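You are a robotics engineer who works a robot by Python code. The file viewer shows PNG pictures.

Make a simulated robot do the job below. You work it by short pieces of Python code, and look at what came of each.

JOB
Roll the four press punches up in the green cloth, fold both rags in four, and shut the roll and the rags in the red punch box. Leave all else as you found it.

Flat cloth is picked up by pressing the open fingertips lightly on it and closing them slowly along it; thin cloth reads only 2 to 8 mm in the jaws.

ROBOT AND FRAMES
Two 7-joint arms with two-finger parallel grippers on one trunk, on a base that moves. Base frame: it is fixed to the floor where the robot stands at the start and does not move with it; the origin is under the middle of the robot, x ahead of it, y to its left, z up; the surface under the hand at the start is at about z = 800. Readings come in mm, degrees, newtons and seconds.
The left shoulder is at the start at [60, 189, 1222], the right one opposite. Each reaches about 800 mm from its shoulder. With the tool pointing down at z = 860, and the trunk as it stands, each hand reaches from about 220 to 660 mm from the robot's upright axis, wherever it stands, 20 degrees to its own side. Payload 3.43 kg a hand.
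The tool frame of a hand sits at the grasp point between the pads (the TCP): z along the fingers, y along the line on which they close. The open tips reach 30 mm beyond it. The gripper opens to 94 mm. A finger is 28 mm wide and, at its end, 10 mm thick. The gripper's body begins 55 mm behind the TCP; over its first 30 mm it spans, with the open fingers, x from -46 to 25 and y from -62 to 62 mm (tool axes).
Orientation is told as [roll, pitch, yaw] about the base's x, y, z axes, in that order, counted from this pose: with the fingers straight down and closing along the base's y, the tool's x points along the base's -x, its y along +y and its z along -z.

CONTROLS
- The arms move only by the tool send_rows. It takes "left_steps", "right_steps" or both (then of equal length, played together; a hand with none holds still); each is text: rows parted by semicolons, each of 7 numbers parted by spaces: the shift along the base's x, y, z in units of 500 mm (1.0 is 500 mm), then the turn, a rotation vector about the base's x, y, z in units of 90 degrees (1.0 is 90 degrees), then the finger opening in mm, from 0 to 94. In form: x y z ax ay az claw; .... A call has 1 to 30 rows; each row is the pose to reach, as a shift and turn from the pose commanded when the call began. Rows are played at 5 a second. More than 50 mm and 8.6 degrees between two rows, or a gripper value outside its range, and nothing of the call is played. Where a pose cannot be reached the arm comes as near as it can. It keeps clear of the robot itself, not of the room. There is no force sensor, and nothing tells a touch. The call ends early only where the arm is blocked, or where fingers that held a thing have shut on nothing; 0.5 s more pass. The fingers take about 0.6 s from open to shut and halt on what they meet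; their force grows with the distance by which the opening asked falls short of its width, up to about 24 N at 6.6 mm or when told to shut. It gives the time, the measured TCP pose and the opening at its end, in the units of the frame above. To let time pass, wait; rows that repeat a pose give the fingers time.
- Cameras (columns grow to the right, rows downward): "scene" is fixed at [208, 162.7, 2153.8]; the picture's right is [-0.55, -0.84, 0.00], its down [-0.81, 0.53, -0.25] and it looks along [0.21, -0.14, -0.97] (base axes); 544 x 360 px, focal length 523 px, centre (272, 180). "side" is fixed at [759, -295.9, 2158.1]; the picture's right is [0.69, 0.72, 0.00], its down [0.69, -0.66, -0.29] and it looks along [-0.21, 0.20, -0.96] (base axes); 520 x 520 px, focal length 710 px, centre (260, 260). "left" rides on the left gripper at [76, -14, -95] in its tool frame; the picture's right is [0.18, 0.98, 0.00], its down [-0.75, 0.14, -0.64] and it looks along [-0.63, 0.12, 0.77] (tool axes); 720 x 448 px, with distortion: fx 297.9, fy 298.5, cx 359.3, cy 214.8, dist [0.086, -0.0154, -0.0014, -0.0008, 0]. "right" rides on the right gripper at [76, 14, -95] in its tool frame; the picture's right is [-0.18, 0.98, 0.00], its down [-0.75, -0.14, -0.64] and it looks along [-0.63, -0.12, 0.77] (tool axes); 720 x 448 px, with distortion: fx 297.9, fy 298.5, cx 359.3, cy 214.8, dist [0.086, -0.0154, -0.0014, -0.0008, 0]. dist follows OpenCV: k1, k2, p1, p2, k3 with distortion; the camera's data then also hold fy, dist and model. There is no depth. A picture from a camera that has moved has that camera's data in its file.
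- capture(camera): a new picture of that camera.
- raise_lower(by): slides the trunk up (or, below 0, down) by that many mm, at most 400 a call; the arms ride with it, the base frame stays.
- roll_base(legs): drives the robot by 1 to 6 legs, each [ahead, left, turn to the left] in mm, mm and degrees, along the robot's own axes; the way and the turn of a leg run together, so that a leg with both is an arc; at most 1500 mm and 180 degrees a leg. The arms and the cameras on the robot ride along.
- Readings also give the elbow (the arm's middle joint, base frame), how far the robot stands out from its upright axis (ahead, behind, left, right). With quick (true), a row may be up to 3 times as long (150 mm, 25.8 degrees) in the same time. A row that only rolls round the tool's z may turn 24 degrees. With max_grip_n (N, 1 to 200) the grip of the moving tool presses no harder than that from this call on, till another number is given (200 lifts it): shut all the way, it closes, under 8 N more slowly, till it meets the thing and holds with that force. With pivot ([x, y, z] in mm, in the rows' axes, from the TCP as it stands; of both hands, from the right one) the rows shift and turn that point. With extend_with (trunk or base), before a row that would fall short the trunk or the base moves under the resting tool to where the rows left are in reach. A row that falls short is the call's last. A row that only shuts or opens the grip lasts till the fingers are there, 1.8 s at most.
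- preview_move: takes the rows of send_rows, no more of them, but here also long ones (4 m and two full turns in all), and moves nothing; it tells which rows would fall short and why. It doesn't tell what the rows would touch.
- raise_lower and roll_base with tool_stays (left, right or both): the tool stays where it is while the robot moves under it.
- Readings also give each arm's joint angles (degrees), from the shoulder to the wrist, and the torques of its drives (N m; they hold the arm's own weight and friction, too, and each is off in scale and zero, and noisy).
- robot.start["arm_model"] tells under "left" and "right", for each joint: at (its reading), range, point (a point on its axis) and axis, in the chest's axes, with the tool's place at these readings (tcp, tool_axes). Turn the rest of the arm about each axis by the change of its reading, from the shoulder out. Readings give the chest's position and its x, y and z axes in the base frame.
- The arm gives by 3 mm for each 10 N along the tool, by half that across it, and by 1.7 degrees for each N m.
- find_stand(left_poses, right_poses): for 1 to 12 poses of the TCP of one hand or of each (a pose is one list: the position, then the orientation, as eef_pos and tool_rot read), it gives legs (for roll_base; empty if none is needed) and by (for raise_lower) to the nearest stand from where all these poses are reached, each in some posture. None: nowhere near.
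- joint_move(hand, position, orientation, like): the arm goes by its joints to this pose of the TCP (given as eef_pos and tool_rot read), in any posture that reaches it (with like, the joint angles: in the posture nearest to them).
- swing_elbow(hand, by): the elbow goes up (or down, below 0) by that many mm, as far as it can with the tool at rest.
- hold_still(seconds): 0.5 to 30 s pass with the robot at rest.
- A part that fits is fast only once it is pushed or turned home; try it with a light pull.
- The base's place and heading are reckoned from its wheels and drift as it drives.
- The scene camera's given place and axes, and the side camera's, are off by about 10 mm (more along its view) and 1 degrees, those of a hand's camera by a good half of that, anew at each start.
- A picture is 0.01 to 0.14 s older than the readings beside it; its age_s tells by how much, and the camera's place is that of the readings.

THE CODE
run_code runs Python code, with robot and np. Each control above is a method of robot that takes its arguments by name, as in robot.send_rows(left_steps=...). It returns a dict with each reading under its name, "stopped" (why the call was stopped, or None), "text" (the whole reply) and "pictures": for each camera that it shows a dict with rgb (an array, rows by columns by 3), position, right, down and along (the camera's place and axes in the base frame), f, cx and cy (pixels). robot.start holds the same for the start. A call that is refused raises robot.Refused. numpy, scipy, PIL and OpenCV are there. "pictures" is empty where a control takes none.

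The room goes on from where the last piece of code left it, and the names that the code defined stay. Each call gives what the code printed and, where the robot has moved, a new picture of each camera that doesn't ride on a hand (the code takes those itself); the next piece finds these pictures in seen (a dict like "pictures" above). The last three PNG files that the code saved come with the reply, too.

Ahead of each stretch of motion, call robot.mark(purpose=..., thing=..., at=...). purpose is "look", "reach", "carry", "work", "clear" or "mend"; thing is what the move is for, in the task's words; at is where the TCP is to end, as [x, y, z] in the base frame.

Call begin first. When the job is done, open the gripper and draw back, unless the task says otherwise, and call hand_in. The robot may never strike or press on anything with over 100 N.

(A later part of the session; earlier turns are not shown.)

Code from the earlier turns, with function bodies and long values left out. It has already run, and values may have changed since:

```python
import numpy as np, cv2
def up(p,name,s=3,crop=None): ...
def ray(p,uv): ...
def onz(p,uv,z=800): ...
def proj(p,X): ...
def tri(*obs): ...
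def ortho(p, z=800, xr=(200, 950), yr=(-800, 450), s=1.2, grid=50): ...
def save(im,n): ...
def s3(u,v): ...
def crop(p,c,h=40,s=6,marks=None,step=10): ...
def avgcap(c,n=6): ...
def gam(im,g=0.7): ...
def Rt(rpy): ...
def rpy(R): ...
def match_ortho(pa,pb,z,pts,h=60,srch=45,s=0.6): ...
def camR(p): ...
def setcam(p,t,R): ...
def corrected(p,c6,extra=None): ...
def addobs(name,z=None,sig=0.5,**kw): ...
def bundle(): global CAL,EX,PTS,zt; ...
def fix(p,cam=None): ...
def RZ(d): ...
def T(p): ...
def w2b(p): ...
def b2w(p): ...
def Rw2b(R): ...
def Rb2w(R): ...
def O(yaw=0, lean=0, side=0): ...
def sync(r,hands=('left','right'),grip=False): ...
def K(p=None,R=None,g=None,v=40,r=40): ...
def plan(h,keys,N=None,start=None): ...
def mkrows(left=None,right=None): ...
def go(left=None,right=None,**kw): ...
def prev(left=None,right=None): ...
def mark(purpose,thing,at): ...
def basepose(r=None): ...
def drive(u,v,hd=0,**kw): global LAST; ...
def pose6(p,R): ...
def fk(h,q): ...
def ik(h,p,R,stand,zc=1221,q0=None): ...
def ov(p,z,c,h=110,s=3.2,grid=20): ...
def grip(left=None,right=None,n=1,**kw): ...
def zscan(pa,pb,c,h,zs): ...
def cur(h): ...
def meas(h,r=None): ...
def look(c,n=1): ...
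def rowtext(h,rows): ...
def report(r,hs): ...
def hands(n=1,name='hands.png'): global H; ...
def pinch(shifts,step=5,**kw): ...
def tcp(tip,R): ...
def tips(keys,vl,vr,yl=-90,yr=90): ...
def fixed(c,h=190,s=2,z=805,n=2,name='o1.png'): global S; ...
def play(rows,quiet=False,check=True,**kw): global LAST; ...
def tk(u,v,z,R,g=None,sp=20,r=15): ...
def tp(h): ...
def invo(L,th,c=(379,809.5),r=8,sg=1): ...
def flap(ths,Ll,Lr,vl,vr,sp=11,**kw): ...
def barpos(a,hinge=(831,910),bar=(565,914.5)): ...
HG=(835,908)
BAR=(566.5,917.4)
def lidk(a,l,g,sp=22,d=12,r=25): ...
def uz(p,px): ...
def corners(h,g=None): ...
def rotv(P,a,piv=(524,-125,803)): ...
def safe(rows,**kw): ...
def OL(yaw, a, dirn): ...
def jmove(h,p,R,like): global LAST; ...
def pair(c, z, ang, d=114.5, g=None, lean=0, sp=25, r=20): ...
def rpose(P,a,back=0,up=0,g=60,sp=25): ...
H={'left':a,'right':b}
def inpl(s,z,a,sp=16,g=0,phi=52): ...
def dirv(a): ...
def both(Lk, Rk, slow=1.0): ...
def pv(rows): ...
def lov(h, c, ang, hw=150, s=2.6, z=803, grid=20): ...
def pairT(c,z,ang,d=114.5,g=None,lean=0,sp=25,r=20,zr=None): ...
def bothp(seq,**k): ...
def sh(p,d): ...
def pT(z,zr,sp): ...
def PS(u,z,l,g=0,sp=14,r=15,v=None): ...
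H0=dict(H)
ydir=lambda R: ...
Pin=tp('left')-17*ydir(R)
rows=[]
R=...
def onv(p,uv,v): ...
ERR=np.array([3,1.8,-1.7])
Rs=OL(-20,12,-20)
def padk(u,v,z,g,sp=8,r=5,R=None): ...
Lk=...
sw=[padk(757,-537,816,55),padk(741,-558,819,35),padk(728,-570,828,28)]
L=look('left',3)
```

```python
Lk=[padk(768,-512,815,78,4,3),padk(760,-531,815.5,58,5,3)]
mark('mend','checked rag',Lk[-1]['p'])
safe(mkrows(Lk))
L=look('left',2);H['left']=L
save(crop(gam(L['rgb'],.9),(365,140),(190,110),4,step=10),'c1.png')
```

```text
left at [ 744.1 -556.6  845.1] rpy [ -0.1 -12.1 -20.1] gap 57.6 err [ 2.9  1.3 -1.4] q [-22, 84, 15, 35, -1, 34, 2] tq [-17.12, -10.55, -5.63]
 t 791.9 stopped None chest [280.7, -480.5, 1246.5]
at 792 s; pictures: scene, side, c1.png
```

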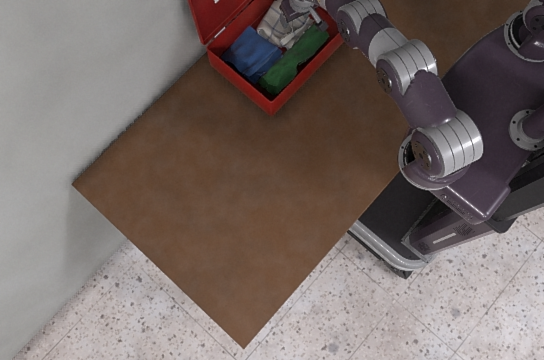

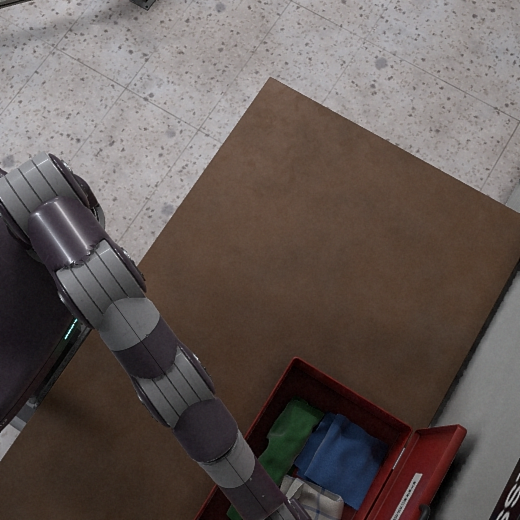

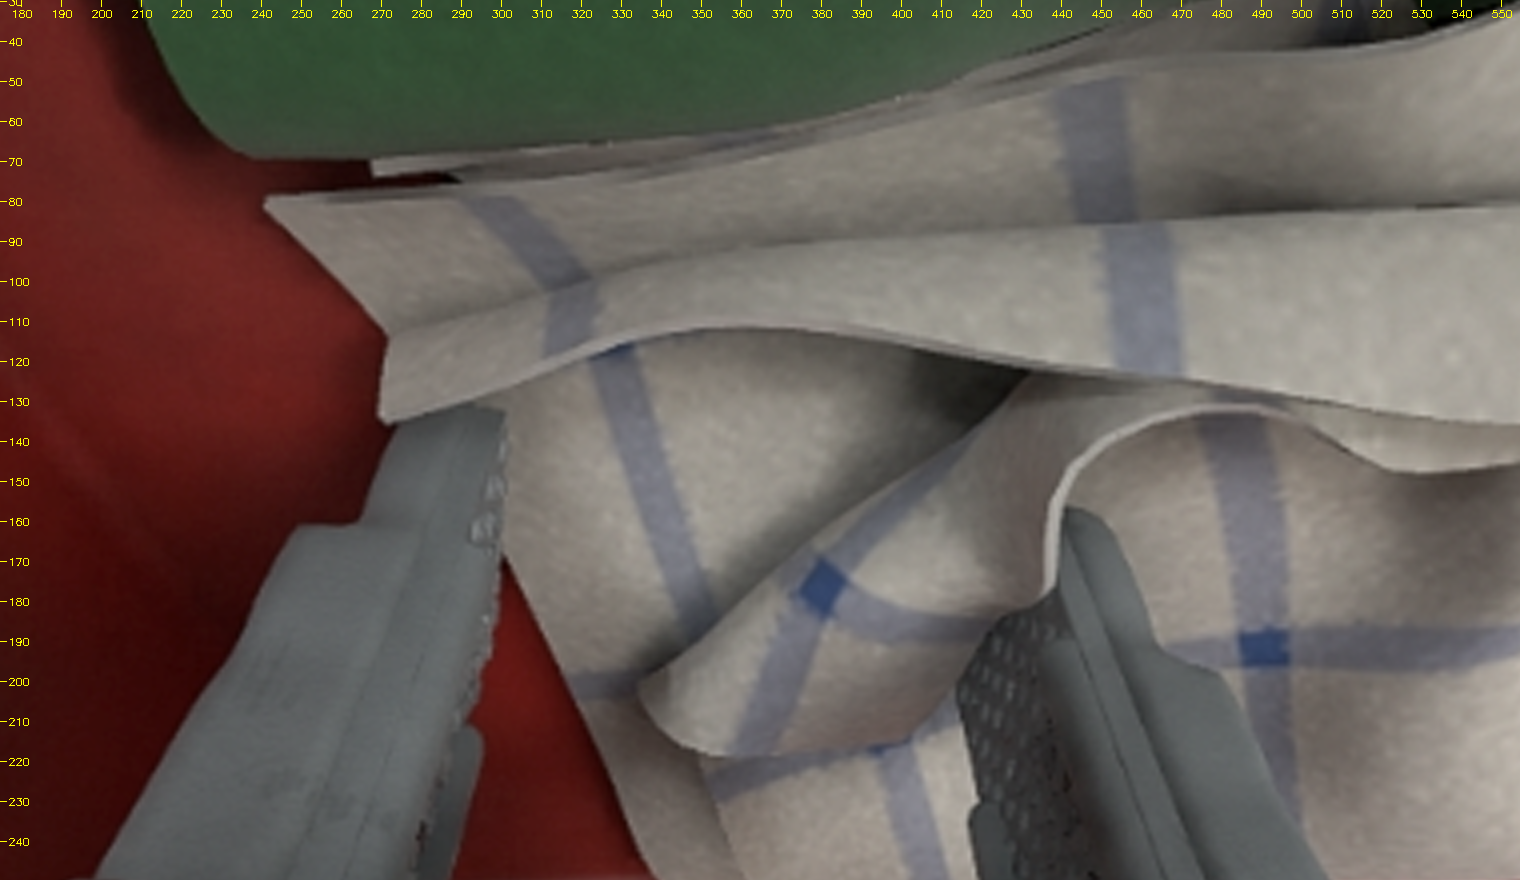

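```python
Lk=[padk(748,-552,818,40,5,5),padk(734,-570,824,28,5,3)]
mark('mend','checked rag',Lk[-1]['p'])
safe(mkrows(Lk))
L=look('left',2);H['left']=L
save(crop(gam(L['rgb'],.9),(385,140),(190,110),4,step=10),'c1.png')
```

```text
left at [ 723.4 -581.9  852.8] rpy [  0.1 -12.  -20.1] gap 29.4 err [ 3.1  0.9 -2.2] q [-26, 79, 18, 40, -2, 31, 7] tq [-18.01, -9.98, -5.09]
 t 793.9 stopped None chest [280.7, -480.6, 1246.5]
at 794 s; pictures: scene, side, c1.png
```

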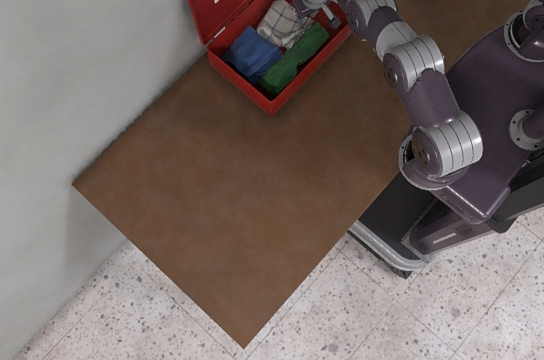

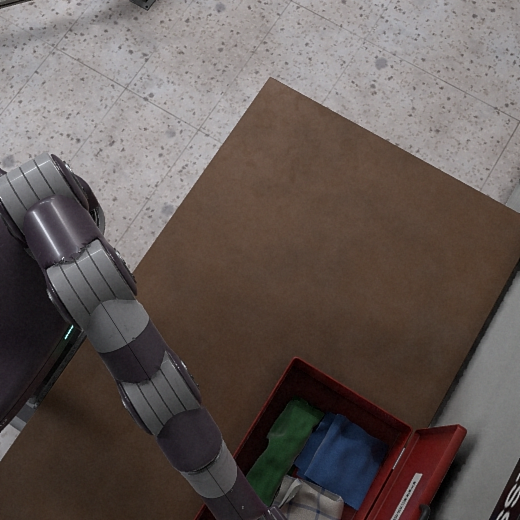

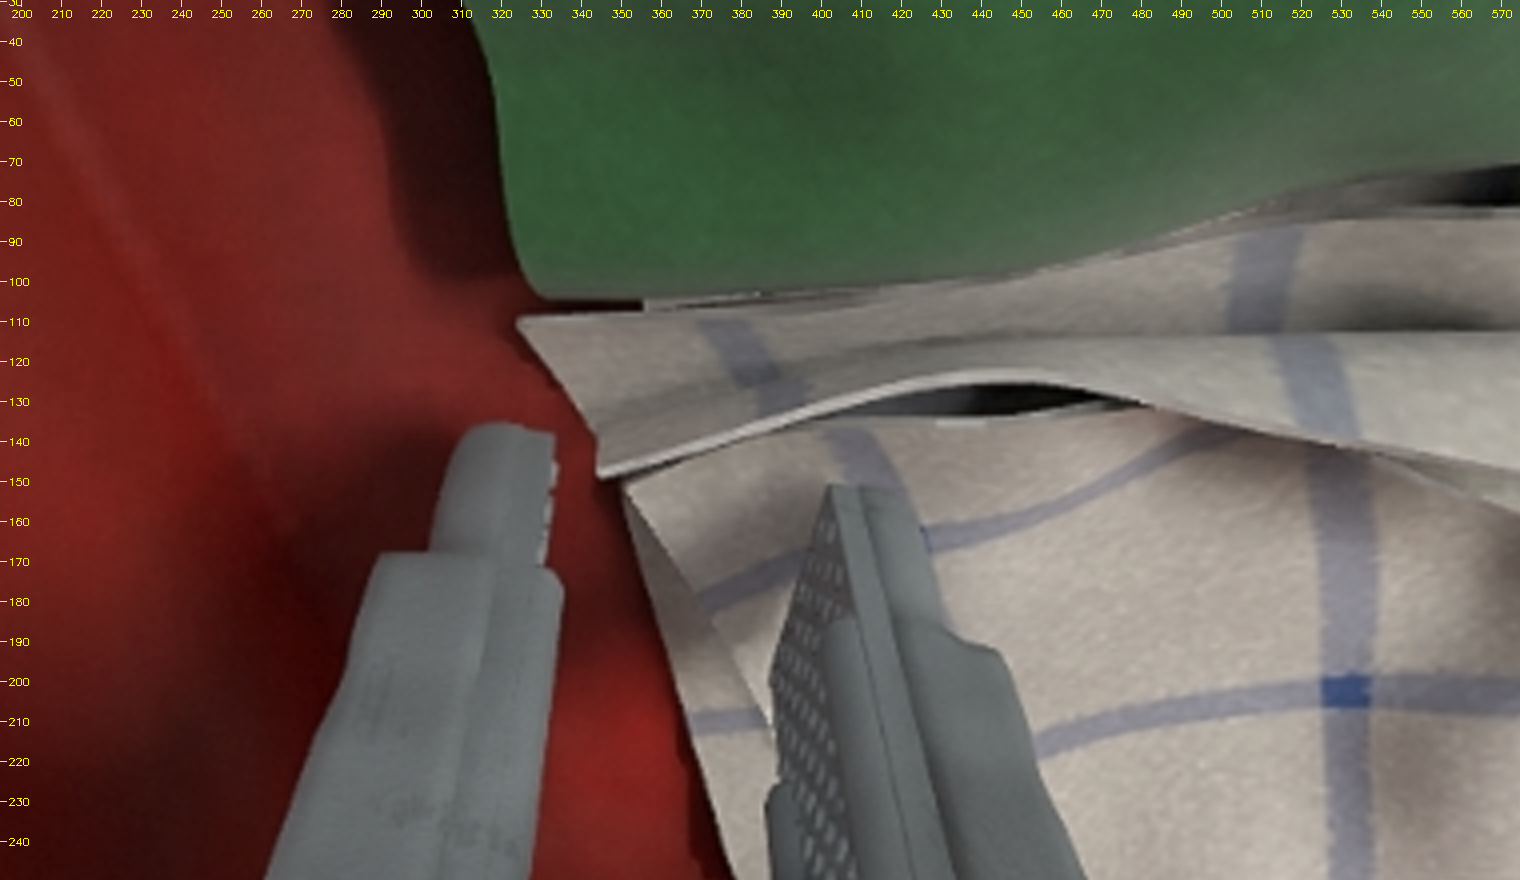

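```python
Rs=OL(-6,12,-15)
Lk=[tk(728,-583,850,OL(-18,12,-20),30,10,10),tk(748,-527,885,Rs,66,16,8)]
mark('mend','checked rag',Lk[-1]['p'])
safe(mkrows(Lk))
L=look('left',3);H['left']=L;sd=look('side',2);sc=look('scene',2)
save(cv2.resize(gam(L['rgb'],.85),None,fx=2.2,fy=2.2,interpolation=cv2.INTER_CUBIC),'c1.png')
save(np.hstack([gam(ortho(L,820,(660,860),(-630,-400),4,10),.9),gam(ortho(sh(sc,(10,-11)),820,(660,860),(-630,-400),4,10),.7)]),'o1.png')
```

```text
left at [ 745.2 -523.4  912.7] rpy [ -1.9 -12.   -5.6] gap 65.6 err [ 3.2  2.  -1.6] q [-19, 66, 22, 48, -2, 32, 15] tq [-17.34, -10.42, -5.56]
 t 795.9 stopped None chest [280.7, -480.4, 1246.5]
at 796 s; pictures: scene, side, c1.png, o1.png
```

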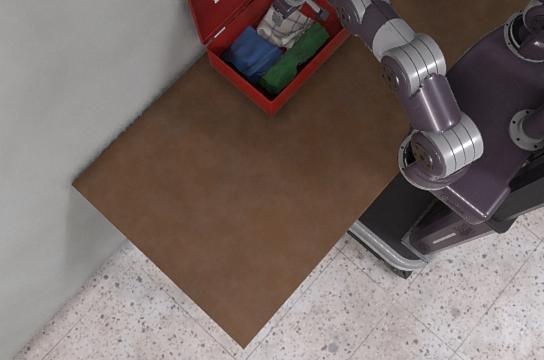

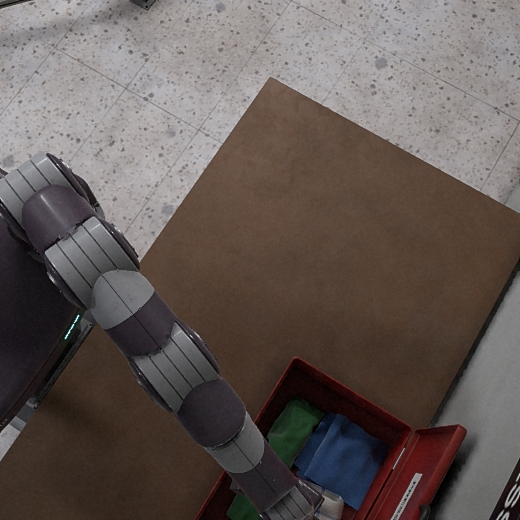

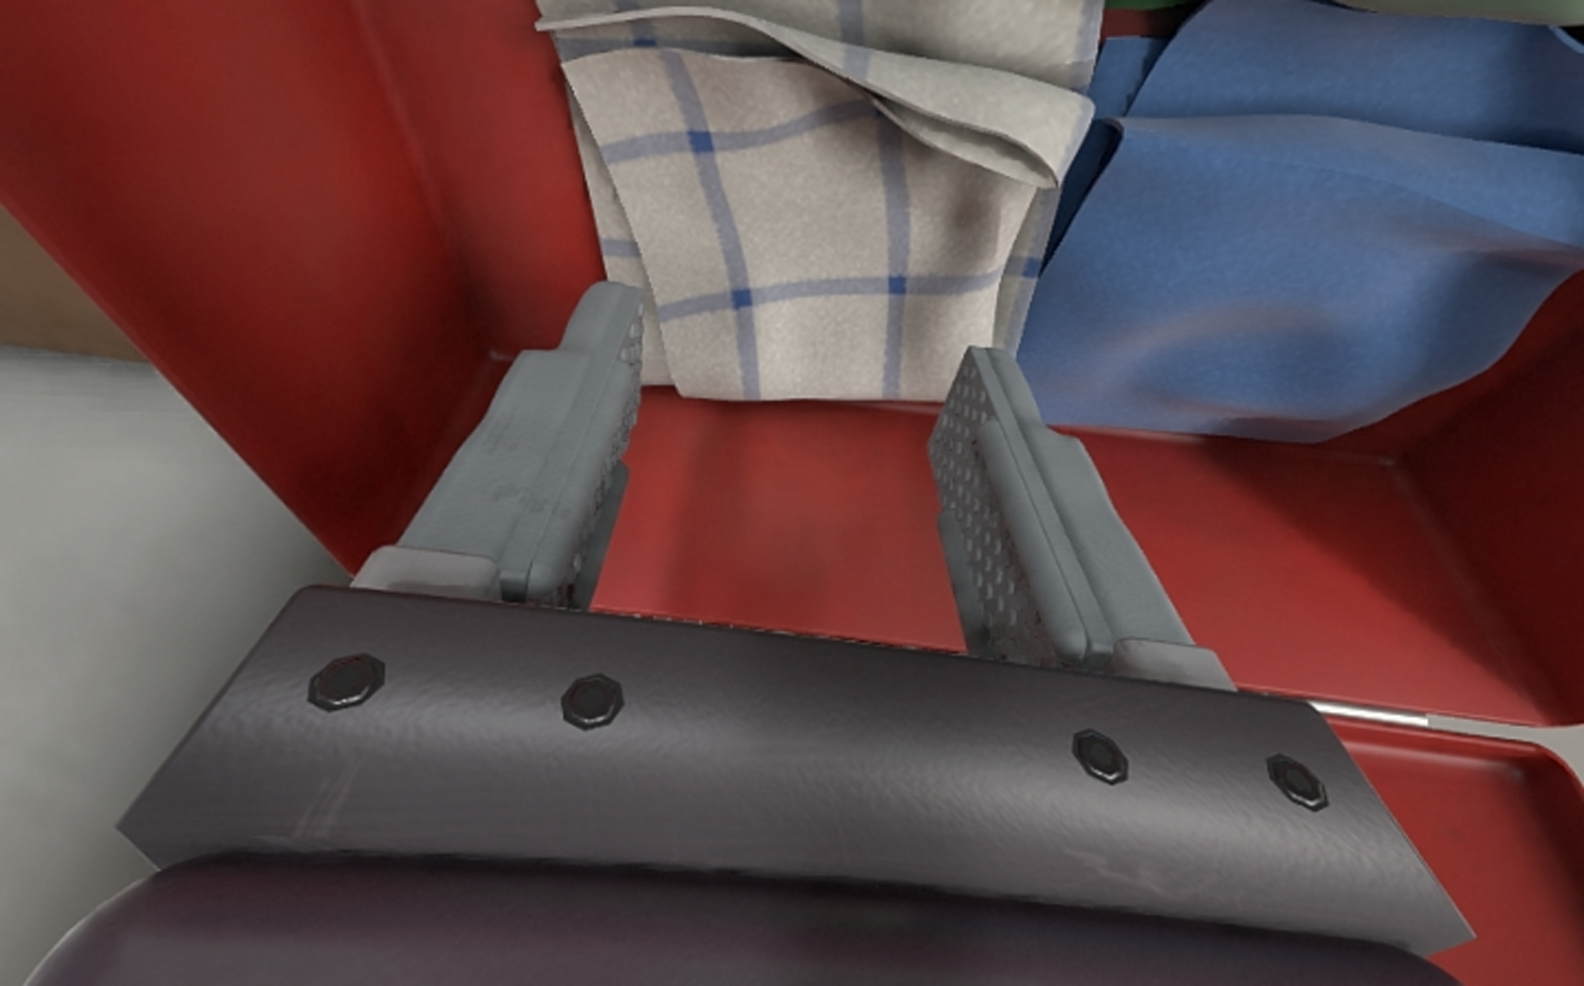

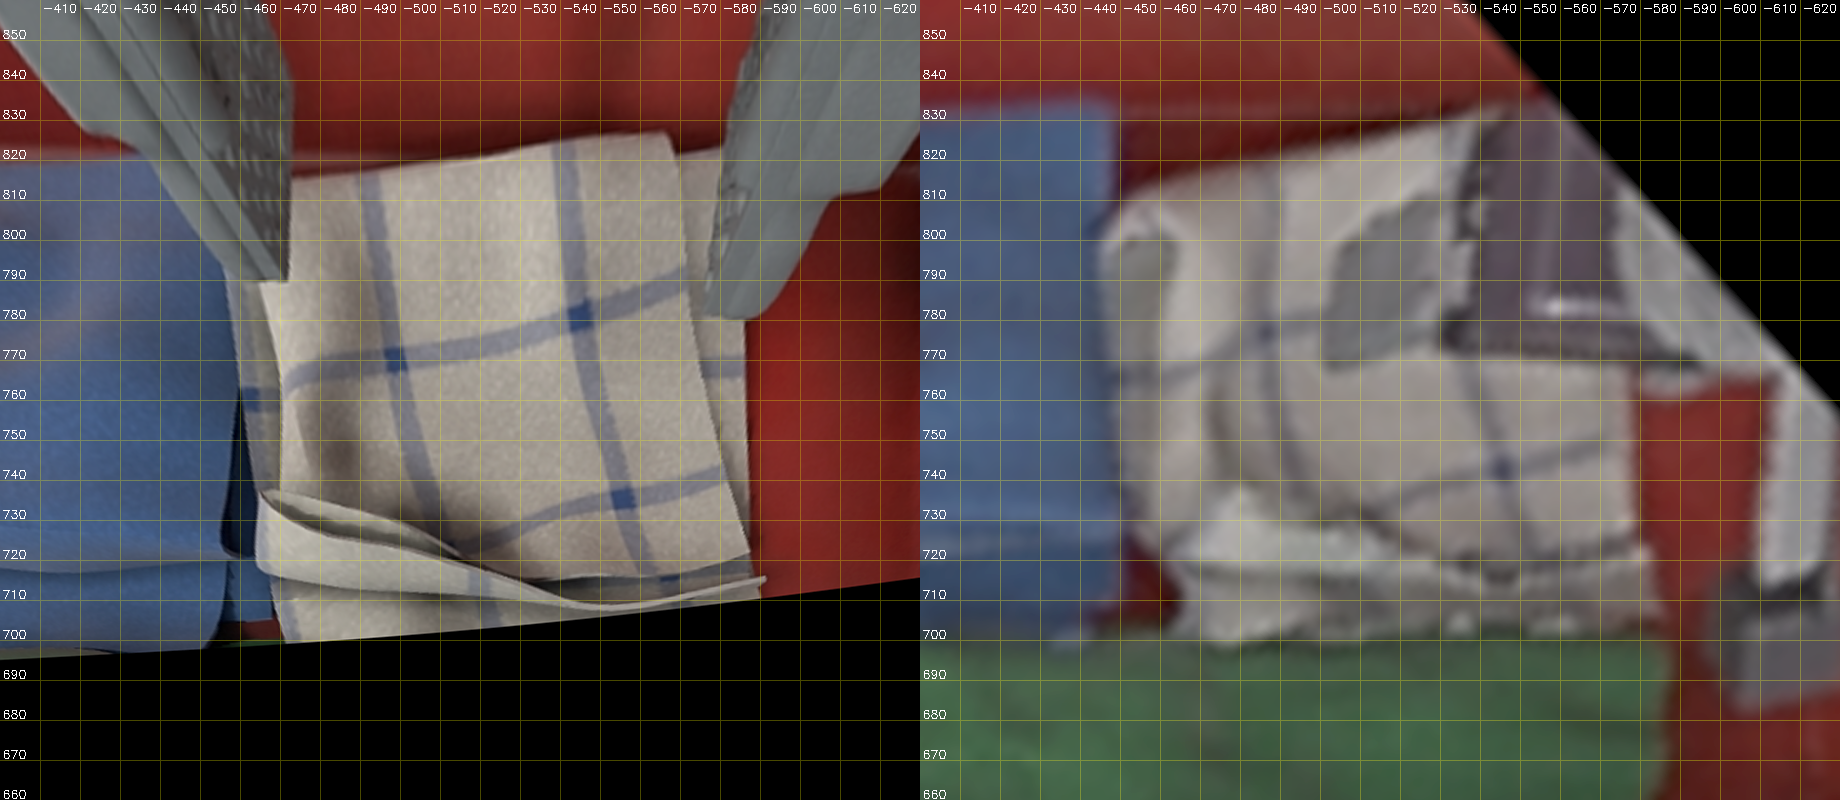

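```python
Rs=OL(0,11,-12)
def ck(u,v,z,g,sp=8,r=5,R=None): return tk(*(np.array([u,v,z])-ERR),Rs if R is None else R,g,sp,r)
Lk=[ck(751,-517,848,66,12,4),ck(749,-517,828,66,6,5),ck(724,-517,824,66,5,5),ck(714,-517,828,66,4,3)]
pv(mkrows(Lk))
mark('mend','checked rag',Lk[-1]['p'])
safe(mkrows(Lk))
L=look('left',3);H['left']=L
save(cv2.resize(gam(L['rgb'][:280],.8),None,fx=2.5,fy=2.5,interpolation=cv2.INTER_CUBIC),'c1.png')
```

```text
15 rows: every row is in reach
left at [ 709.1 -515.7  857.3] rpy [ -2.5 -10.8   0.4] gap 65.6 err [ 3.7  2.  -1.8] q [-20, 68, 27, 51, -3, 24, 23] tq [-16.35, -9.88, -4.39]
 t 799.4 stopped None chest [280.7, -480.4, 1246.5]
at 799 s; pictures: scene, side, c1.png
```

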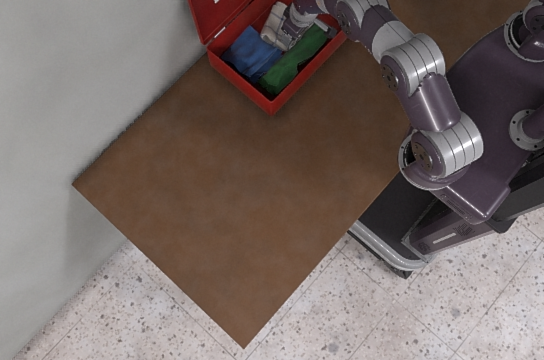

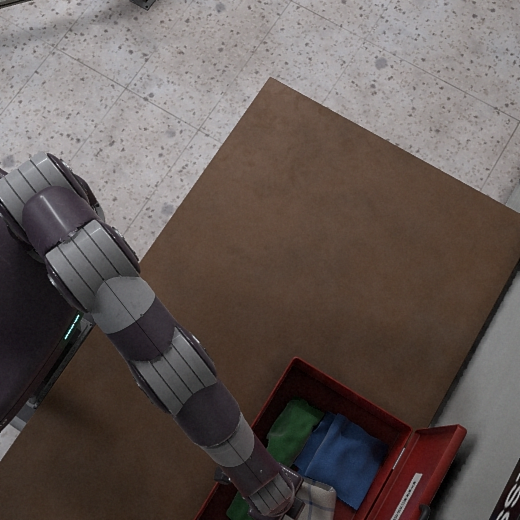

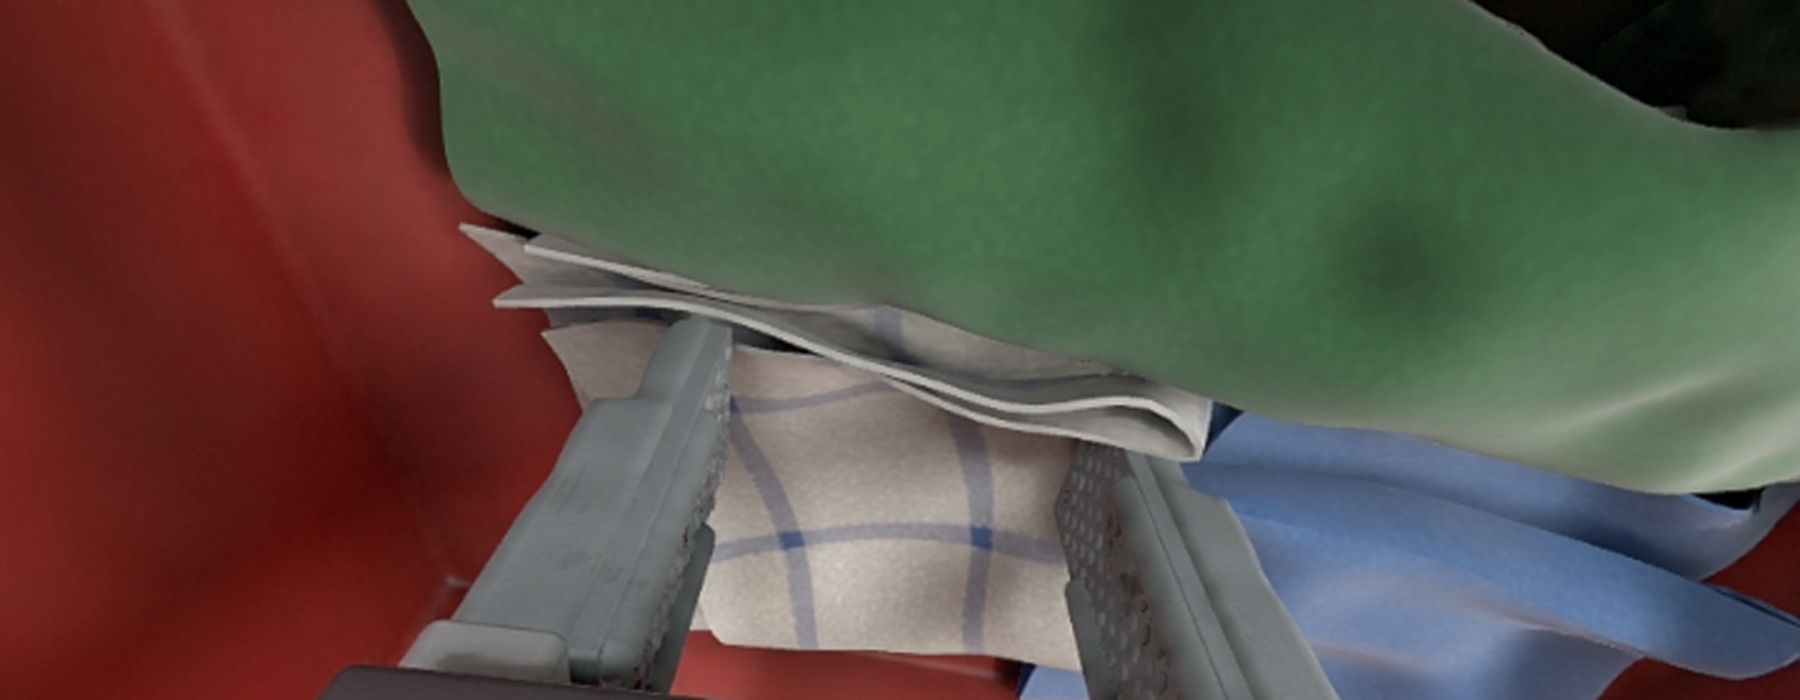

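```python
Lk=[ck(708,-517,840,66,4,4),ck(696,-517,858,66,6,6),ck(712,-462,895,50,14,8)]
pv(mkrows(Lk))
mark('mend','checked rag',Lk[-1]['p'])
safe(mkrows(Lk))
L=look('left',3);H['left']=L;sd=look('side',2);sc=look('scene',2)
save(cv2.resize(gam(L['rgb'][:280],.8),None,fx=2.5,fy=2.5,interpolation=cv2.INTER_CUBIC),'c1.png')
save(np.hstack([gam(ortho(L,820,(660,860),(-630,-300),2.8,10),.9),gam(ortho(sh(sc,(10,-11)),820,(660,860),(-630,-300),2.8,10),.7)]),'o1.png')
```

```text
13 rows: every row is in reach
left at [ 706.2 -460.8  924.1] rpy [ -2.7 -10.8   0.4] gap 51.8 err [ 2.8  1.8 -2. ] q [-13, 52, 31, 63, 0, 23, 14] tq [-15.64, -10.1, -4.67]
 t 802.5 stopped None chest [280.5, -480.2, 1246.5]
at 802 s; pictures: scene, side, c1.png, o1.png
```

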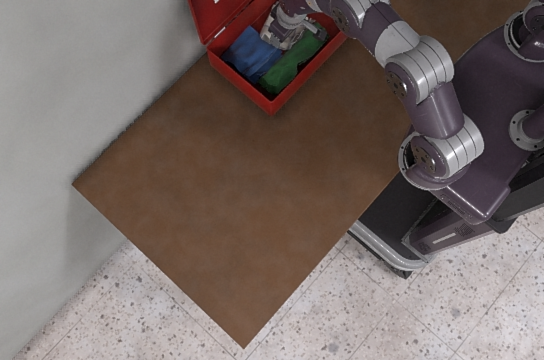

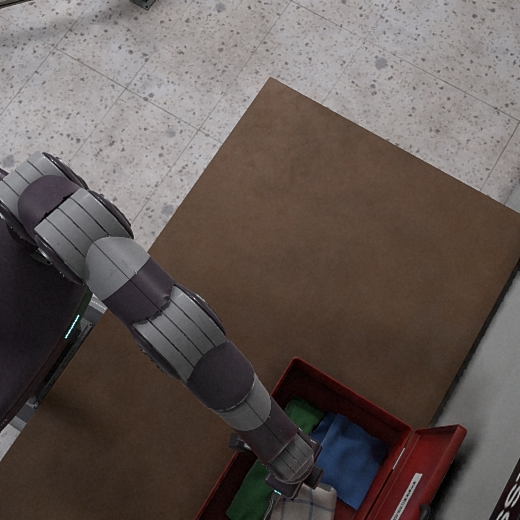

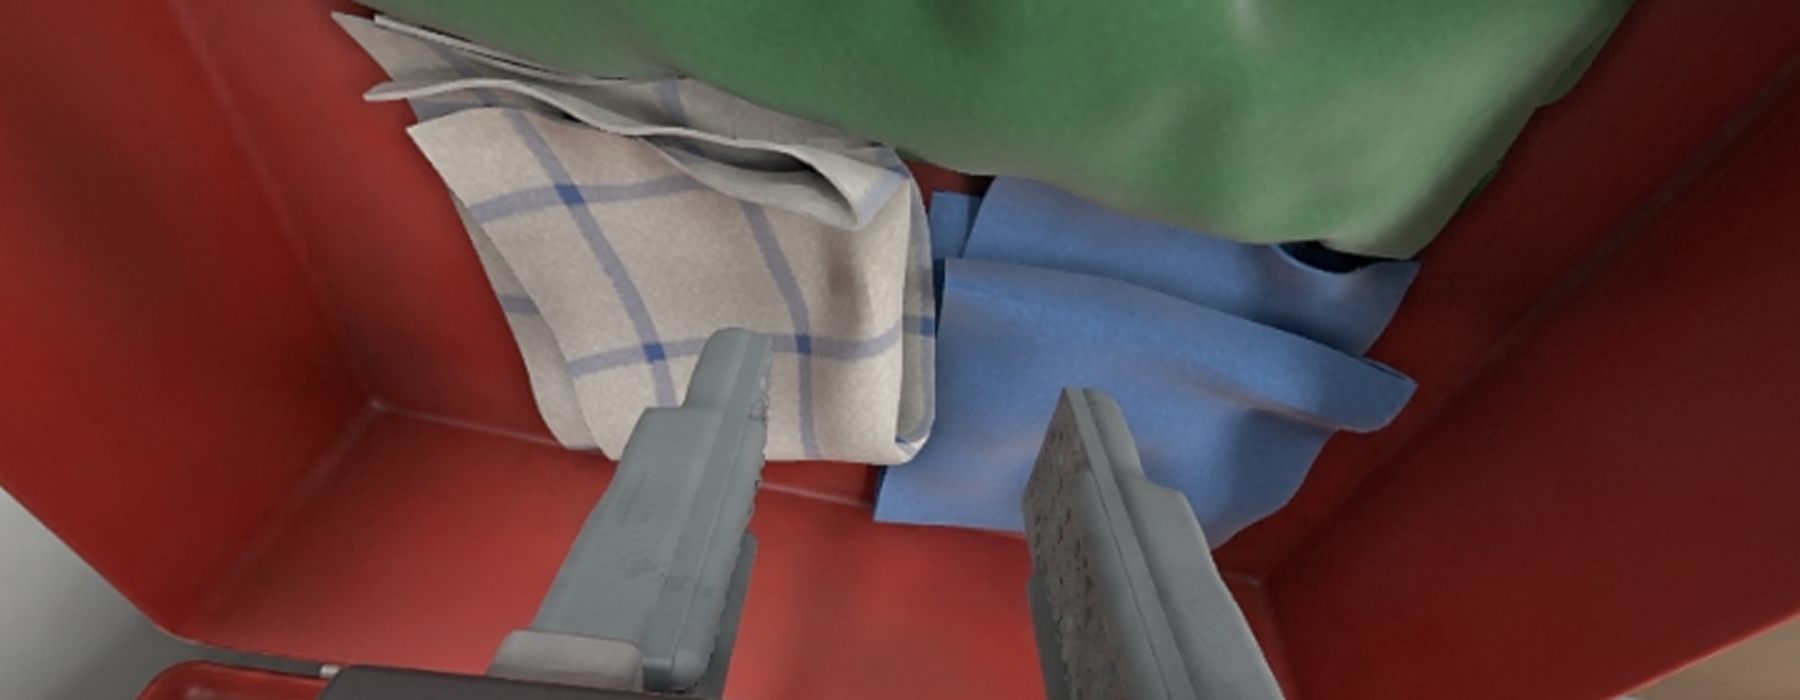

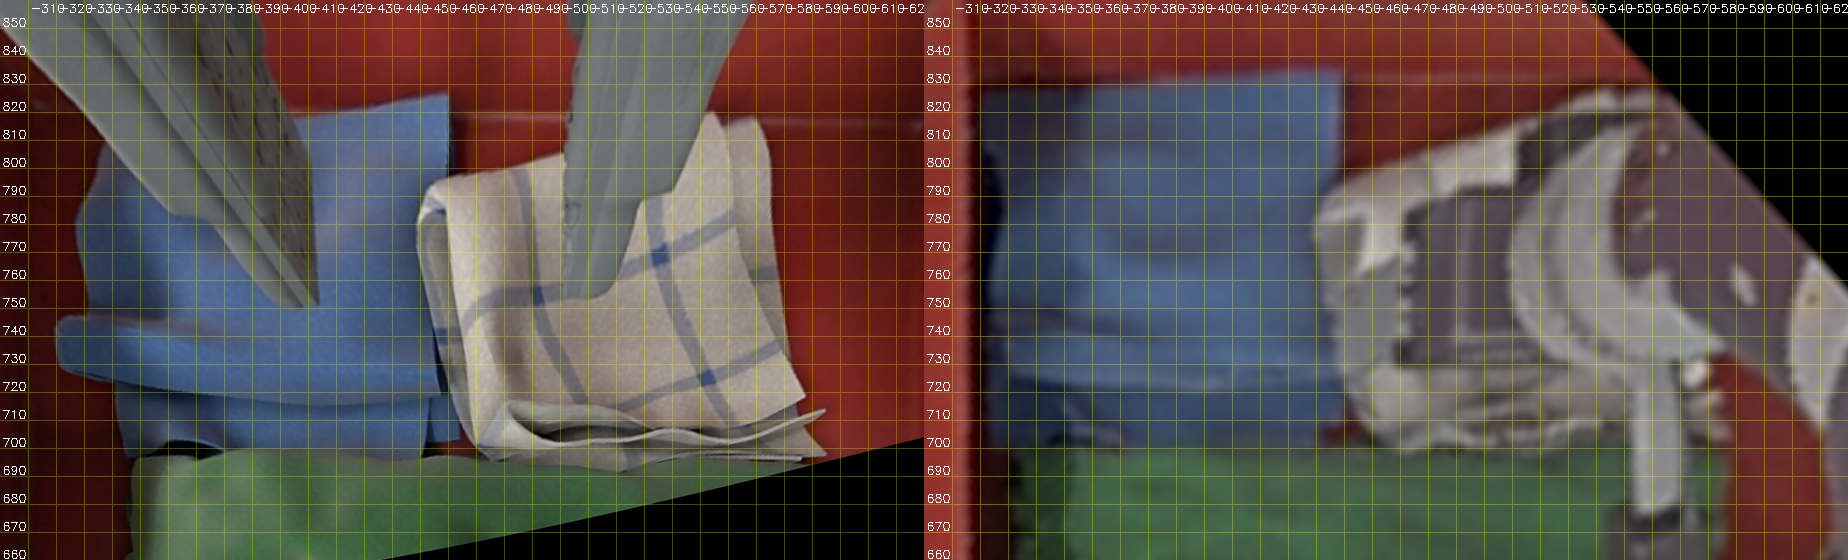

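```python
a=crop(gam(H0['right']['rgb'],.7),(365,235),(45,35),10,step=10)
b=crop(gam(L['rgb'],.7),(395,100),(45,35),10,step=10)
save(np.hstack([a,b]),'c1.png')
c=crop(gam(L['rgb'],.7),(530,140),(55,45),8,step=10)
sd=look('side',3)
d=crop(gam(sd['rgb'],.6),(335,470),(55,45),8,step=10)
save(np.hstack([c,d]),'c2.png')
```

```text
at 802 s; pictures: c1.png, c2.png
```

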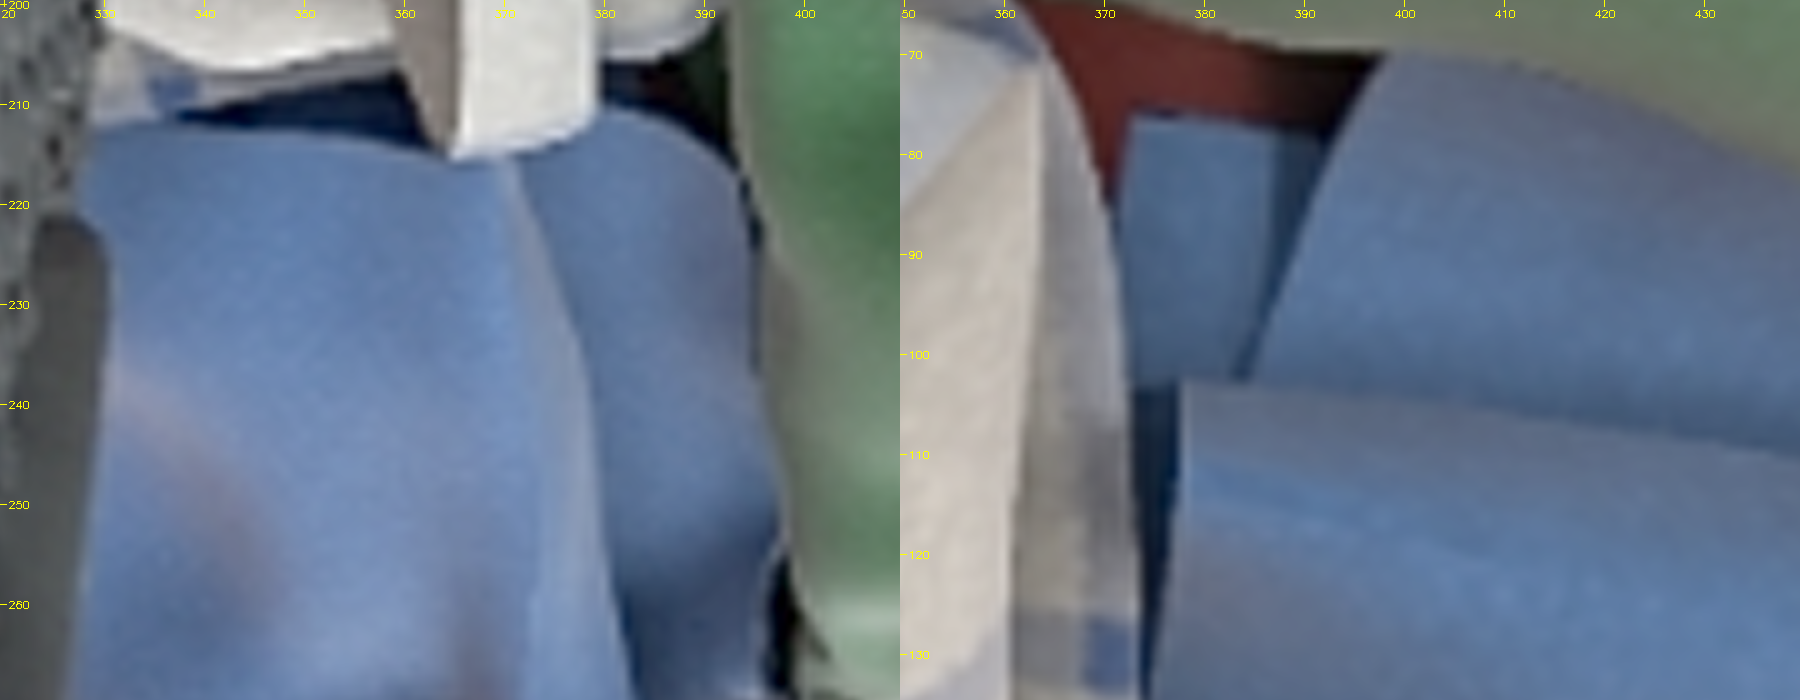

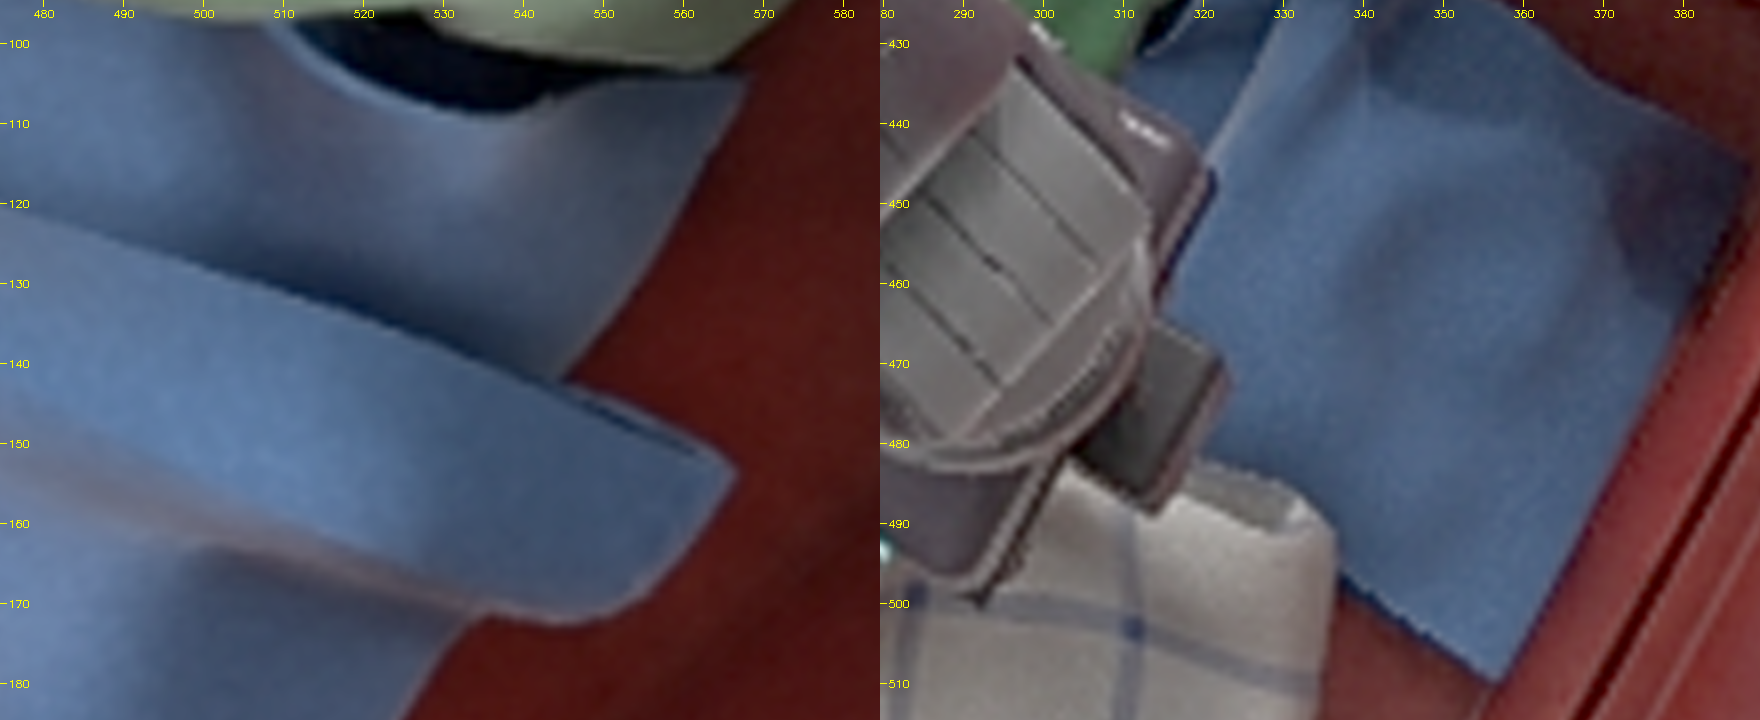

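```python
vh=-463
def lidL(a,l,g,sp=22,d=12,r=25,HG_=None,BAR_=None):
    u,z=barpos(a,HG_ or HG,BAR_ or BAR);R=O(-90,l);return K(np.array([u,vh,z])-d*R[:,2]-ERR,R,g,sp,r)
q=None
for a,l in [(93,62),(80,62),(60,62),(40,62),(20,60),(8,57),(0,56)]:
    k=lidL(a,l,13);e_,q=ik('left',k['p'],k['R'],(149,-527,0),1247,q if q is not None else [-14,40,30,40,-30,20,-60]);print(a,l,k['p'].round(),e_,q)
app=[tk(700,-462,990,OL(-25,14,-12),40,25,20),tk(720,-462,1120,OL(-65,35,-8),32,25,30),lidL(93,62,30,20,75)]
pv(mkrows(app))
arc=[lidL(a,l,13,sp) for a,l,sp in[(93,62,10),(84,62,14),(72,62,22),(62,62,26),(52,62,26),(42,62,26),(32,61,26),(22,60,22),(12,58,16),(4,57,8),(0,56,5)]]
pv(mkrows(app+arc))
R_=look('right',2);save(gam(R_['rgb'],.8),'c1.png')
```

```text
93 62 [ 845. -465. 1183.] 0.0 [ -15.   25.   50.   49. -109.   14.   27.]
80 62 [ 784. -465. 1181.] 0.0 [ -18.   13.   52.   69. -132.   21.   52.]
60 62 [ 695. -465. 1153.] 0.0 [ -22.  -10.   76.   74. -135.   28.   59.]
40 62 [ 622. -465. 1095.] 0.0 [ -28.   -6.   73.   94. -144.   46.   77.]
20 60 [ 573. -465. 1016.] 0.3 [ -34.   -5.   92.   83. -142.   52.   83.]
8 57 [ 557. -465.  963.] 0.0 [-35.  30.  61. 100.  32. -67. -83.]
0 56 [ 554. -465.  926.] 0.3 [-36.  39.  60.  95.  31. -68. -81.]
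16 rows: every row is in reach
47 rows: every row is in reach
at 802 s; pictures: scene, side, c1.png
```

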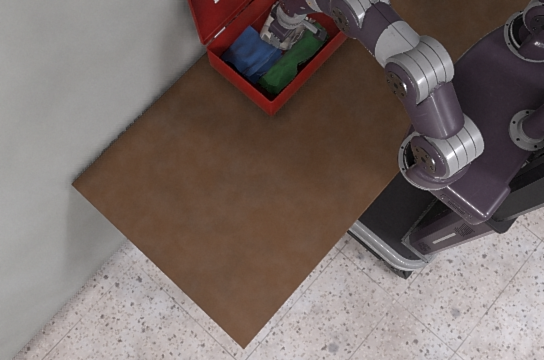

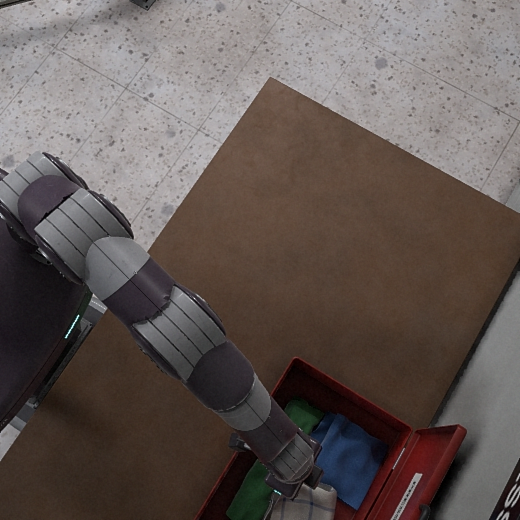

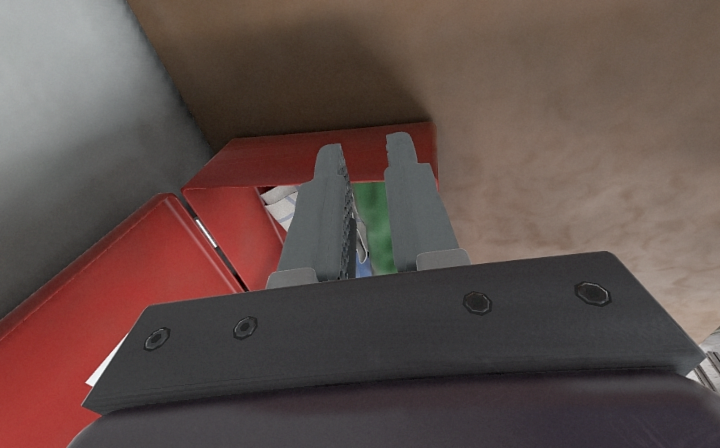

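```python
Rk=[tk(560,-740,1000,O(90,6),40,25,20),tk(490,-760,1010,O(90,0),60,25,20)]
rows=mkrows(app,Rk);pv(rows)
mark('reach','red punch box',app[-1]['p'])
safe(rows)
L=look('left',3);H['left']=L;sd=look('side',3);sc=look('scene',3)
save(cv2.resize(gam(L['rgb'],.8),None,fx=2.2,fy=2.2,interpolation=cv2.INTER_CUBIC),'c1.png')
save(np.hstack([crop(gam(sd['rgb'],.6),(360,450),(130,75),4,step=20),crop(gam(sc['rgb'],.6),(270,60),(85,60),5,step=20)]),'c2.png')
```

```text
16 rows: every row is in reach
[264, 266, 269, 275, 284, 296, 309, 322, 337, 353, 374, 396, 418, 442, 466, 478]
left at [ 792.8 -463.6 1211. ] rpy [ 61.9   0.2 -89.8] gap 31.7 err [ 3.5  1.2 -1.6] q [-17, 0, 80, 38, -84, 15, 2] tq [-11.22, -12.18, -6.55]
right at [ 492.8 -756.7 1039.3] rpy [ 0.1  0.1 90.1] gap 58.6 err [ 2.8  3.3 -0.7] q [8, 29, 6, 133, -1, 12, -98] tq [-8.96, -6.02, -2.21]
 t 806.4 stopped None chest [279.6, -480.7, 1247.3]
at 806 s; pictures: scene, side, c1.png, c2.png
```

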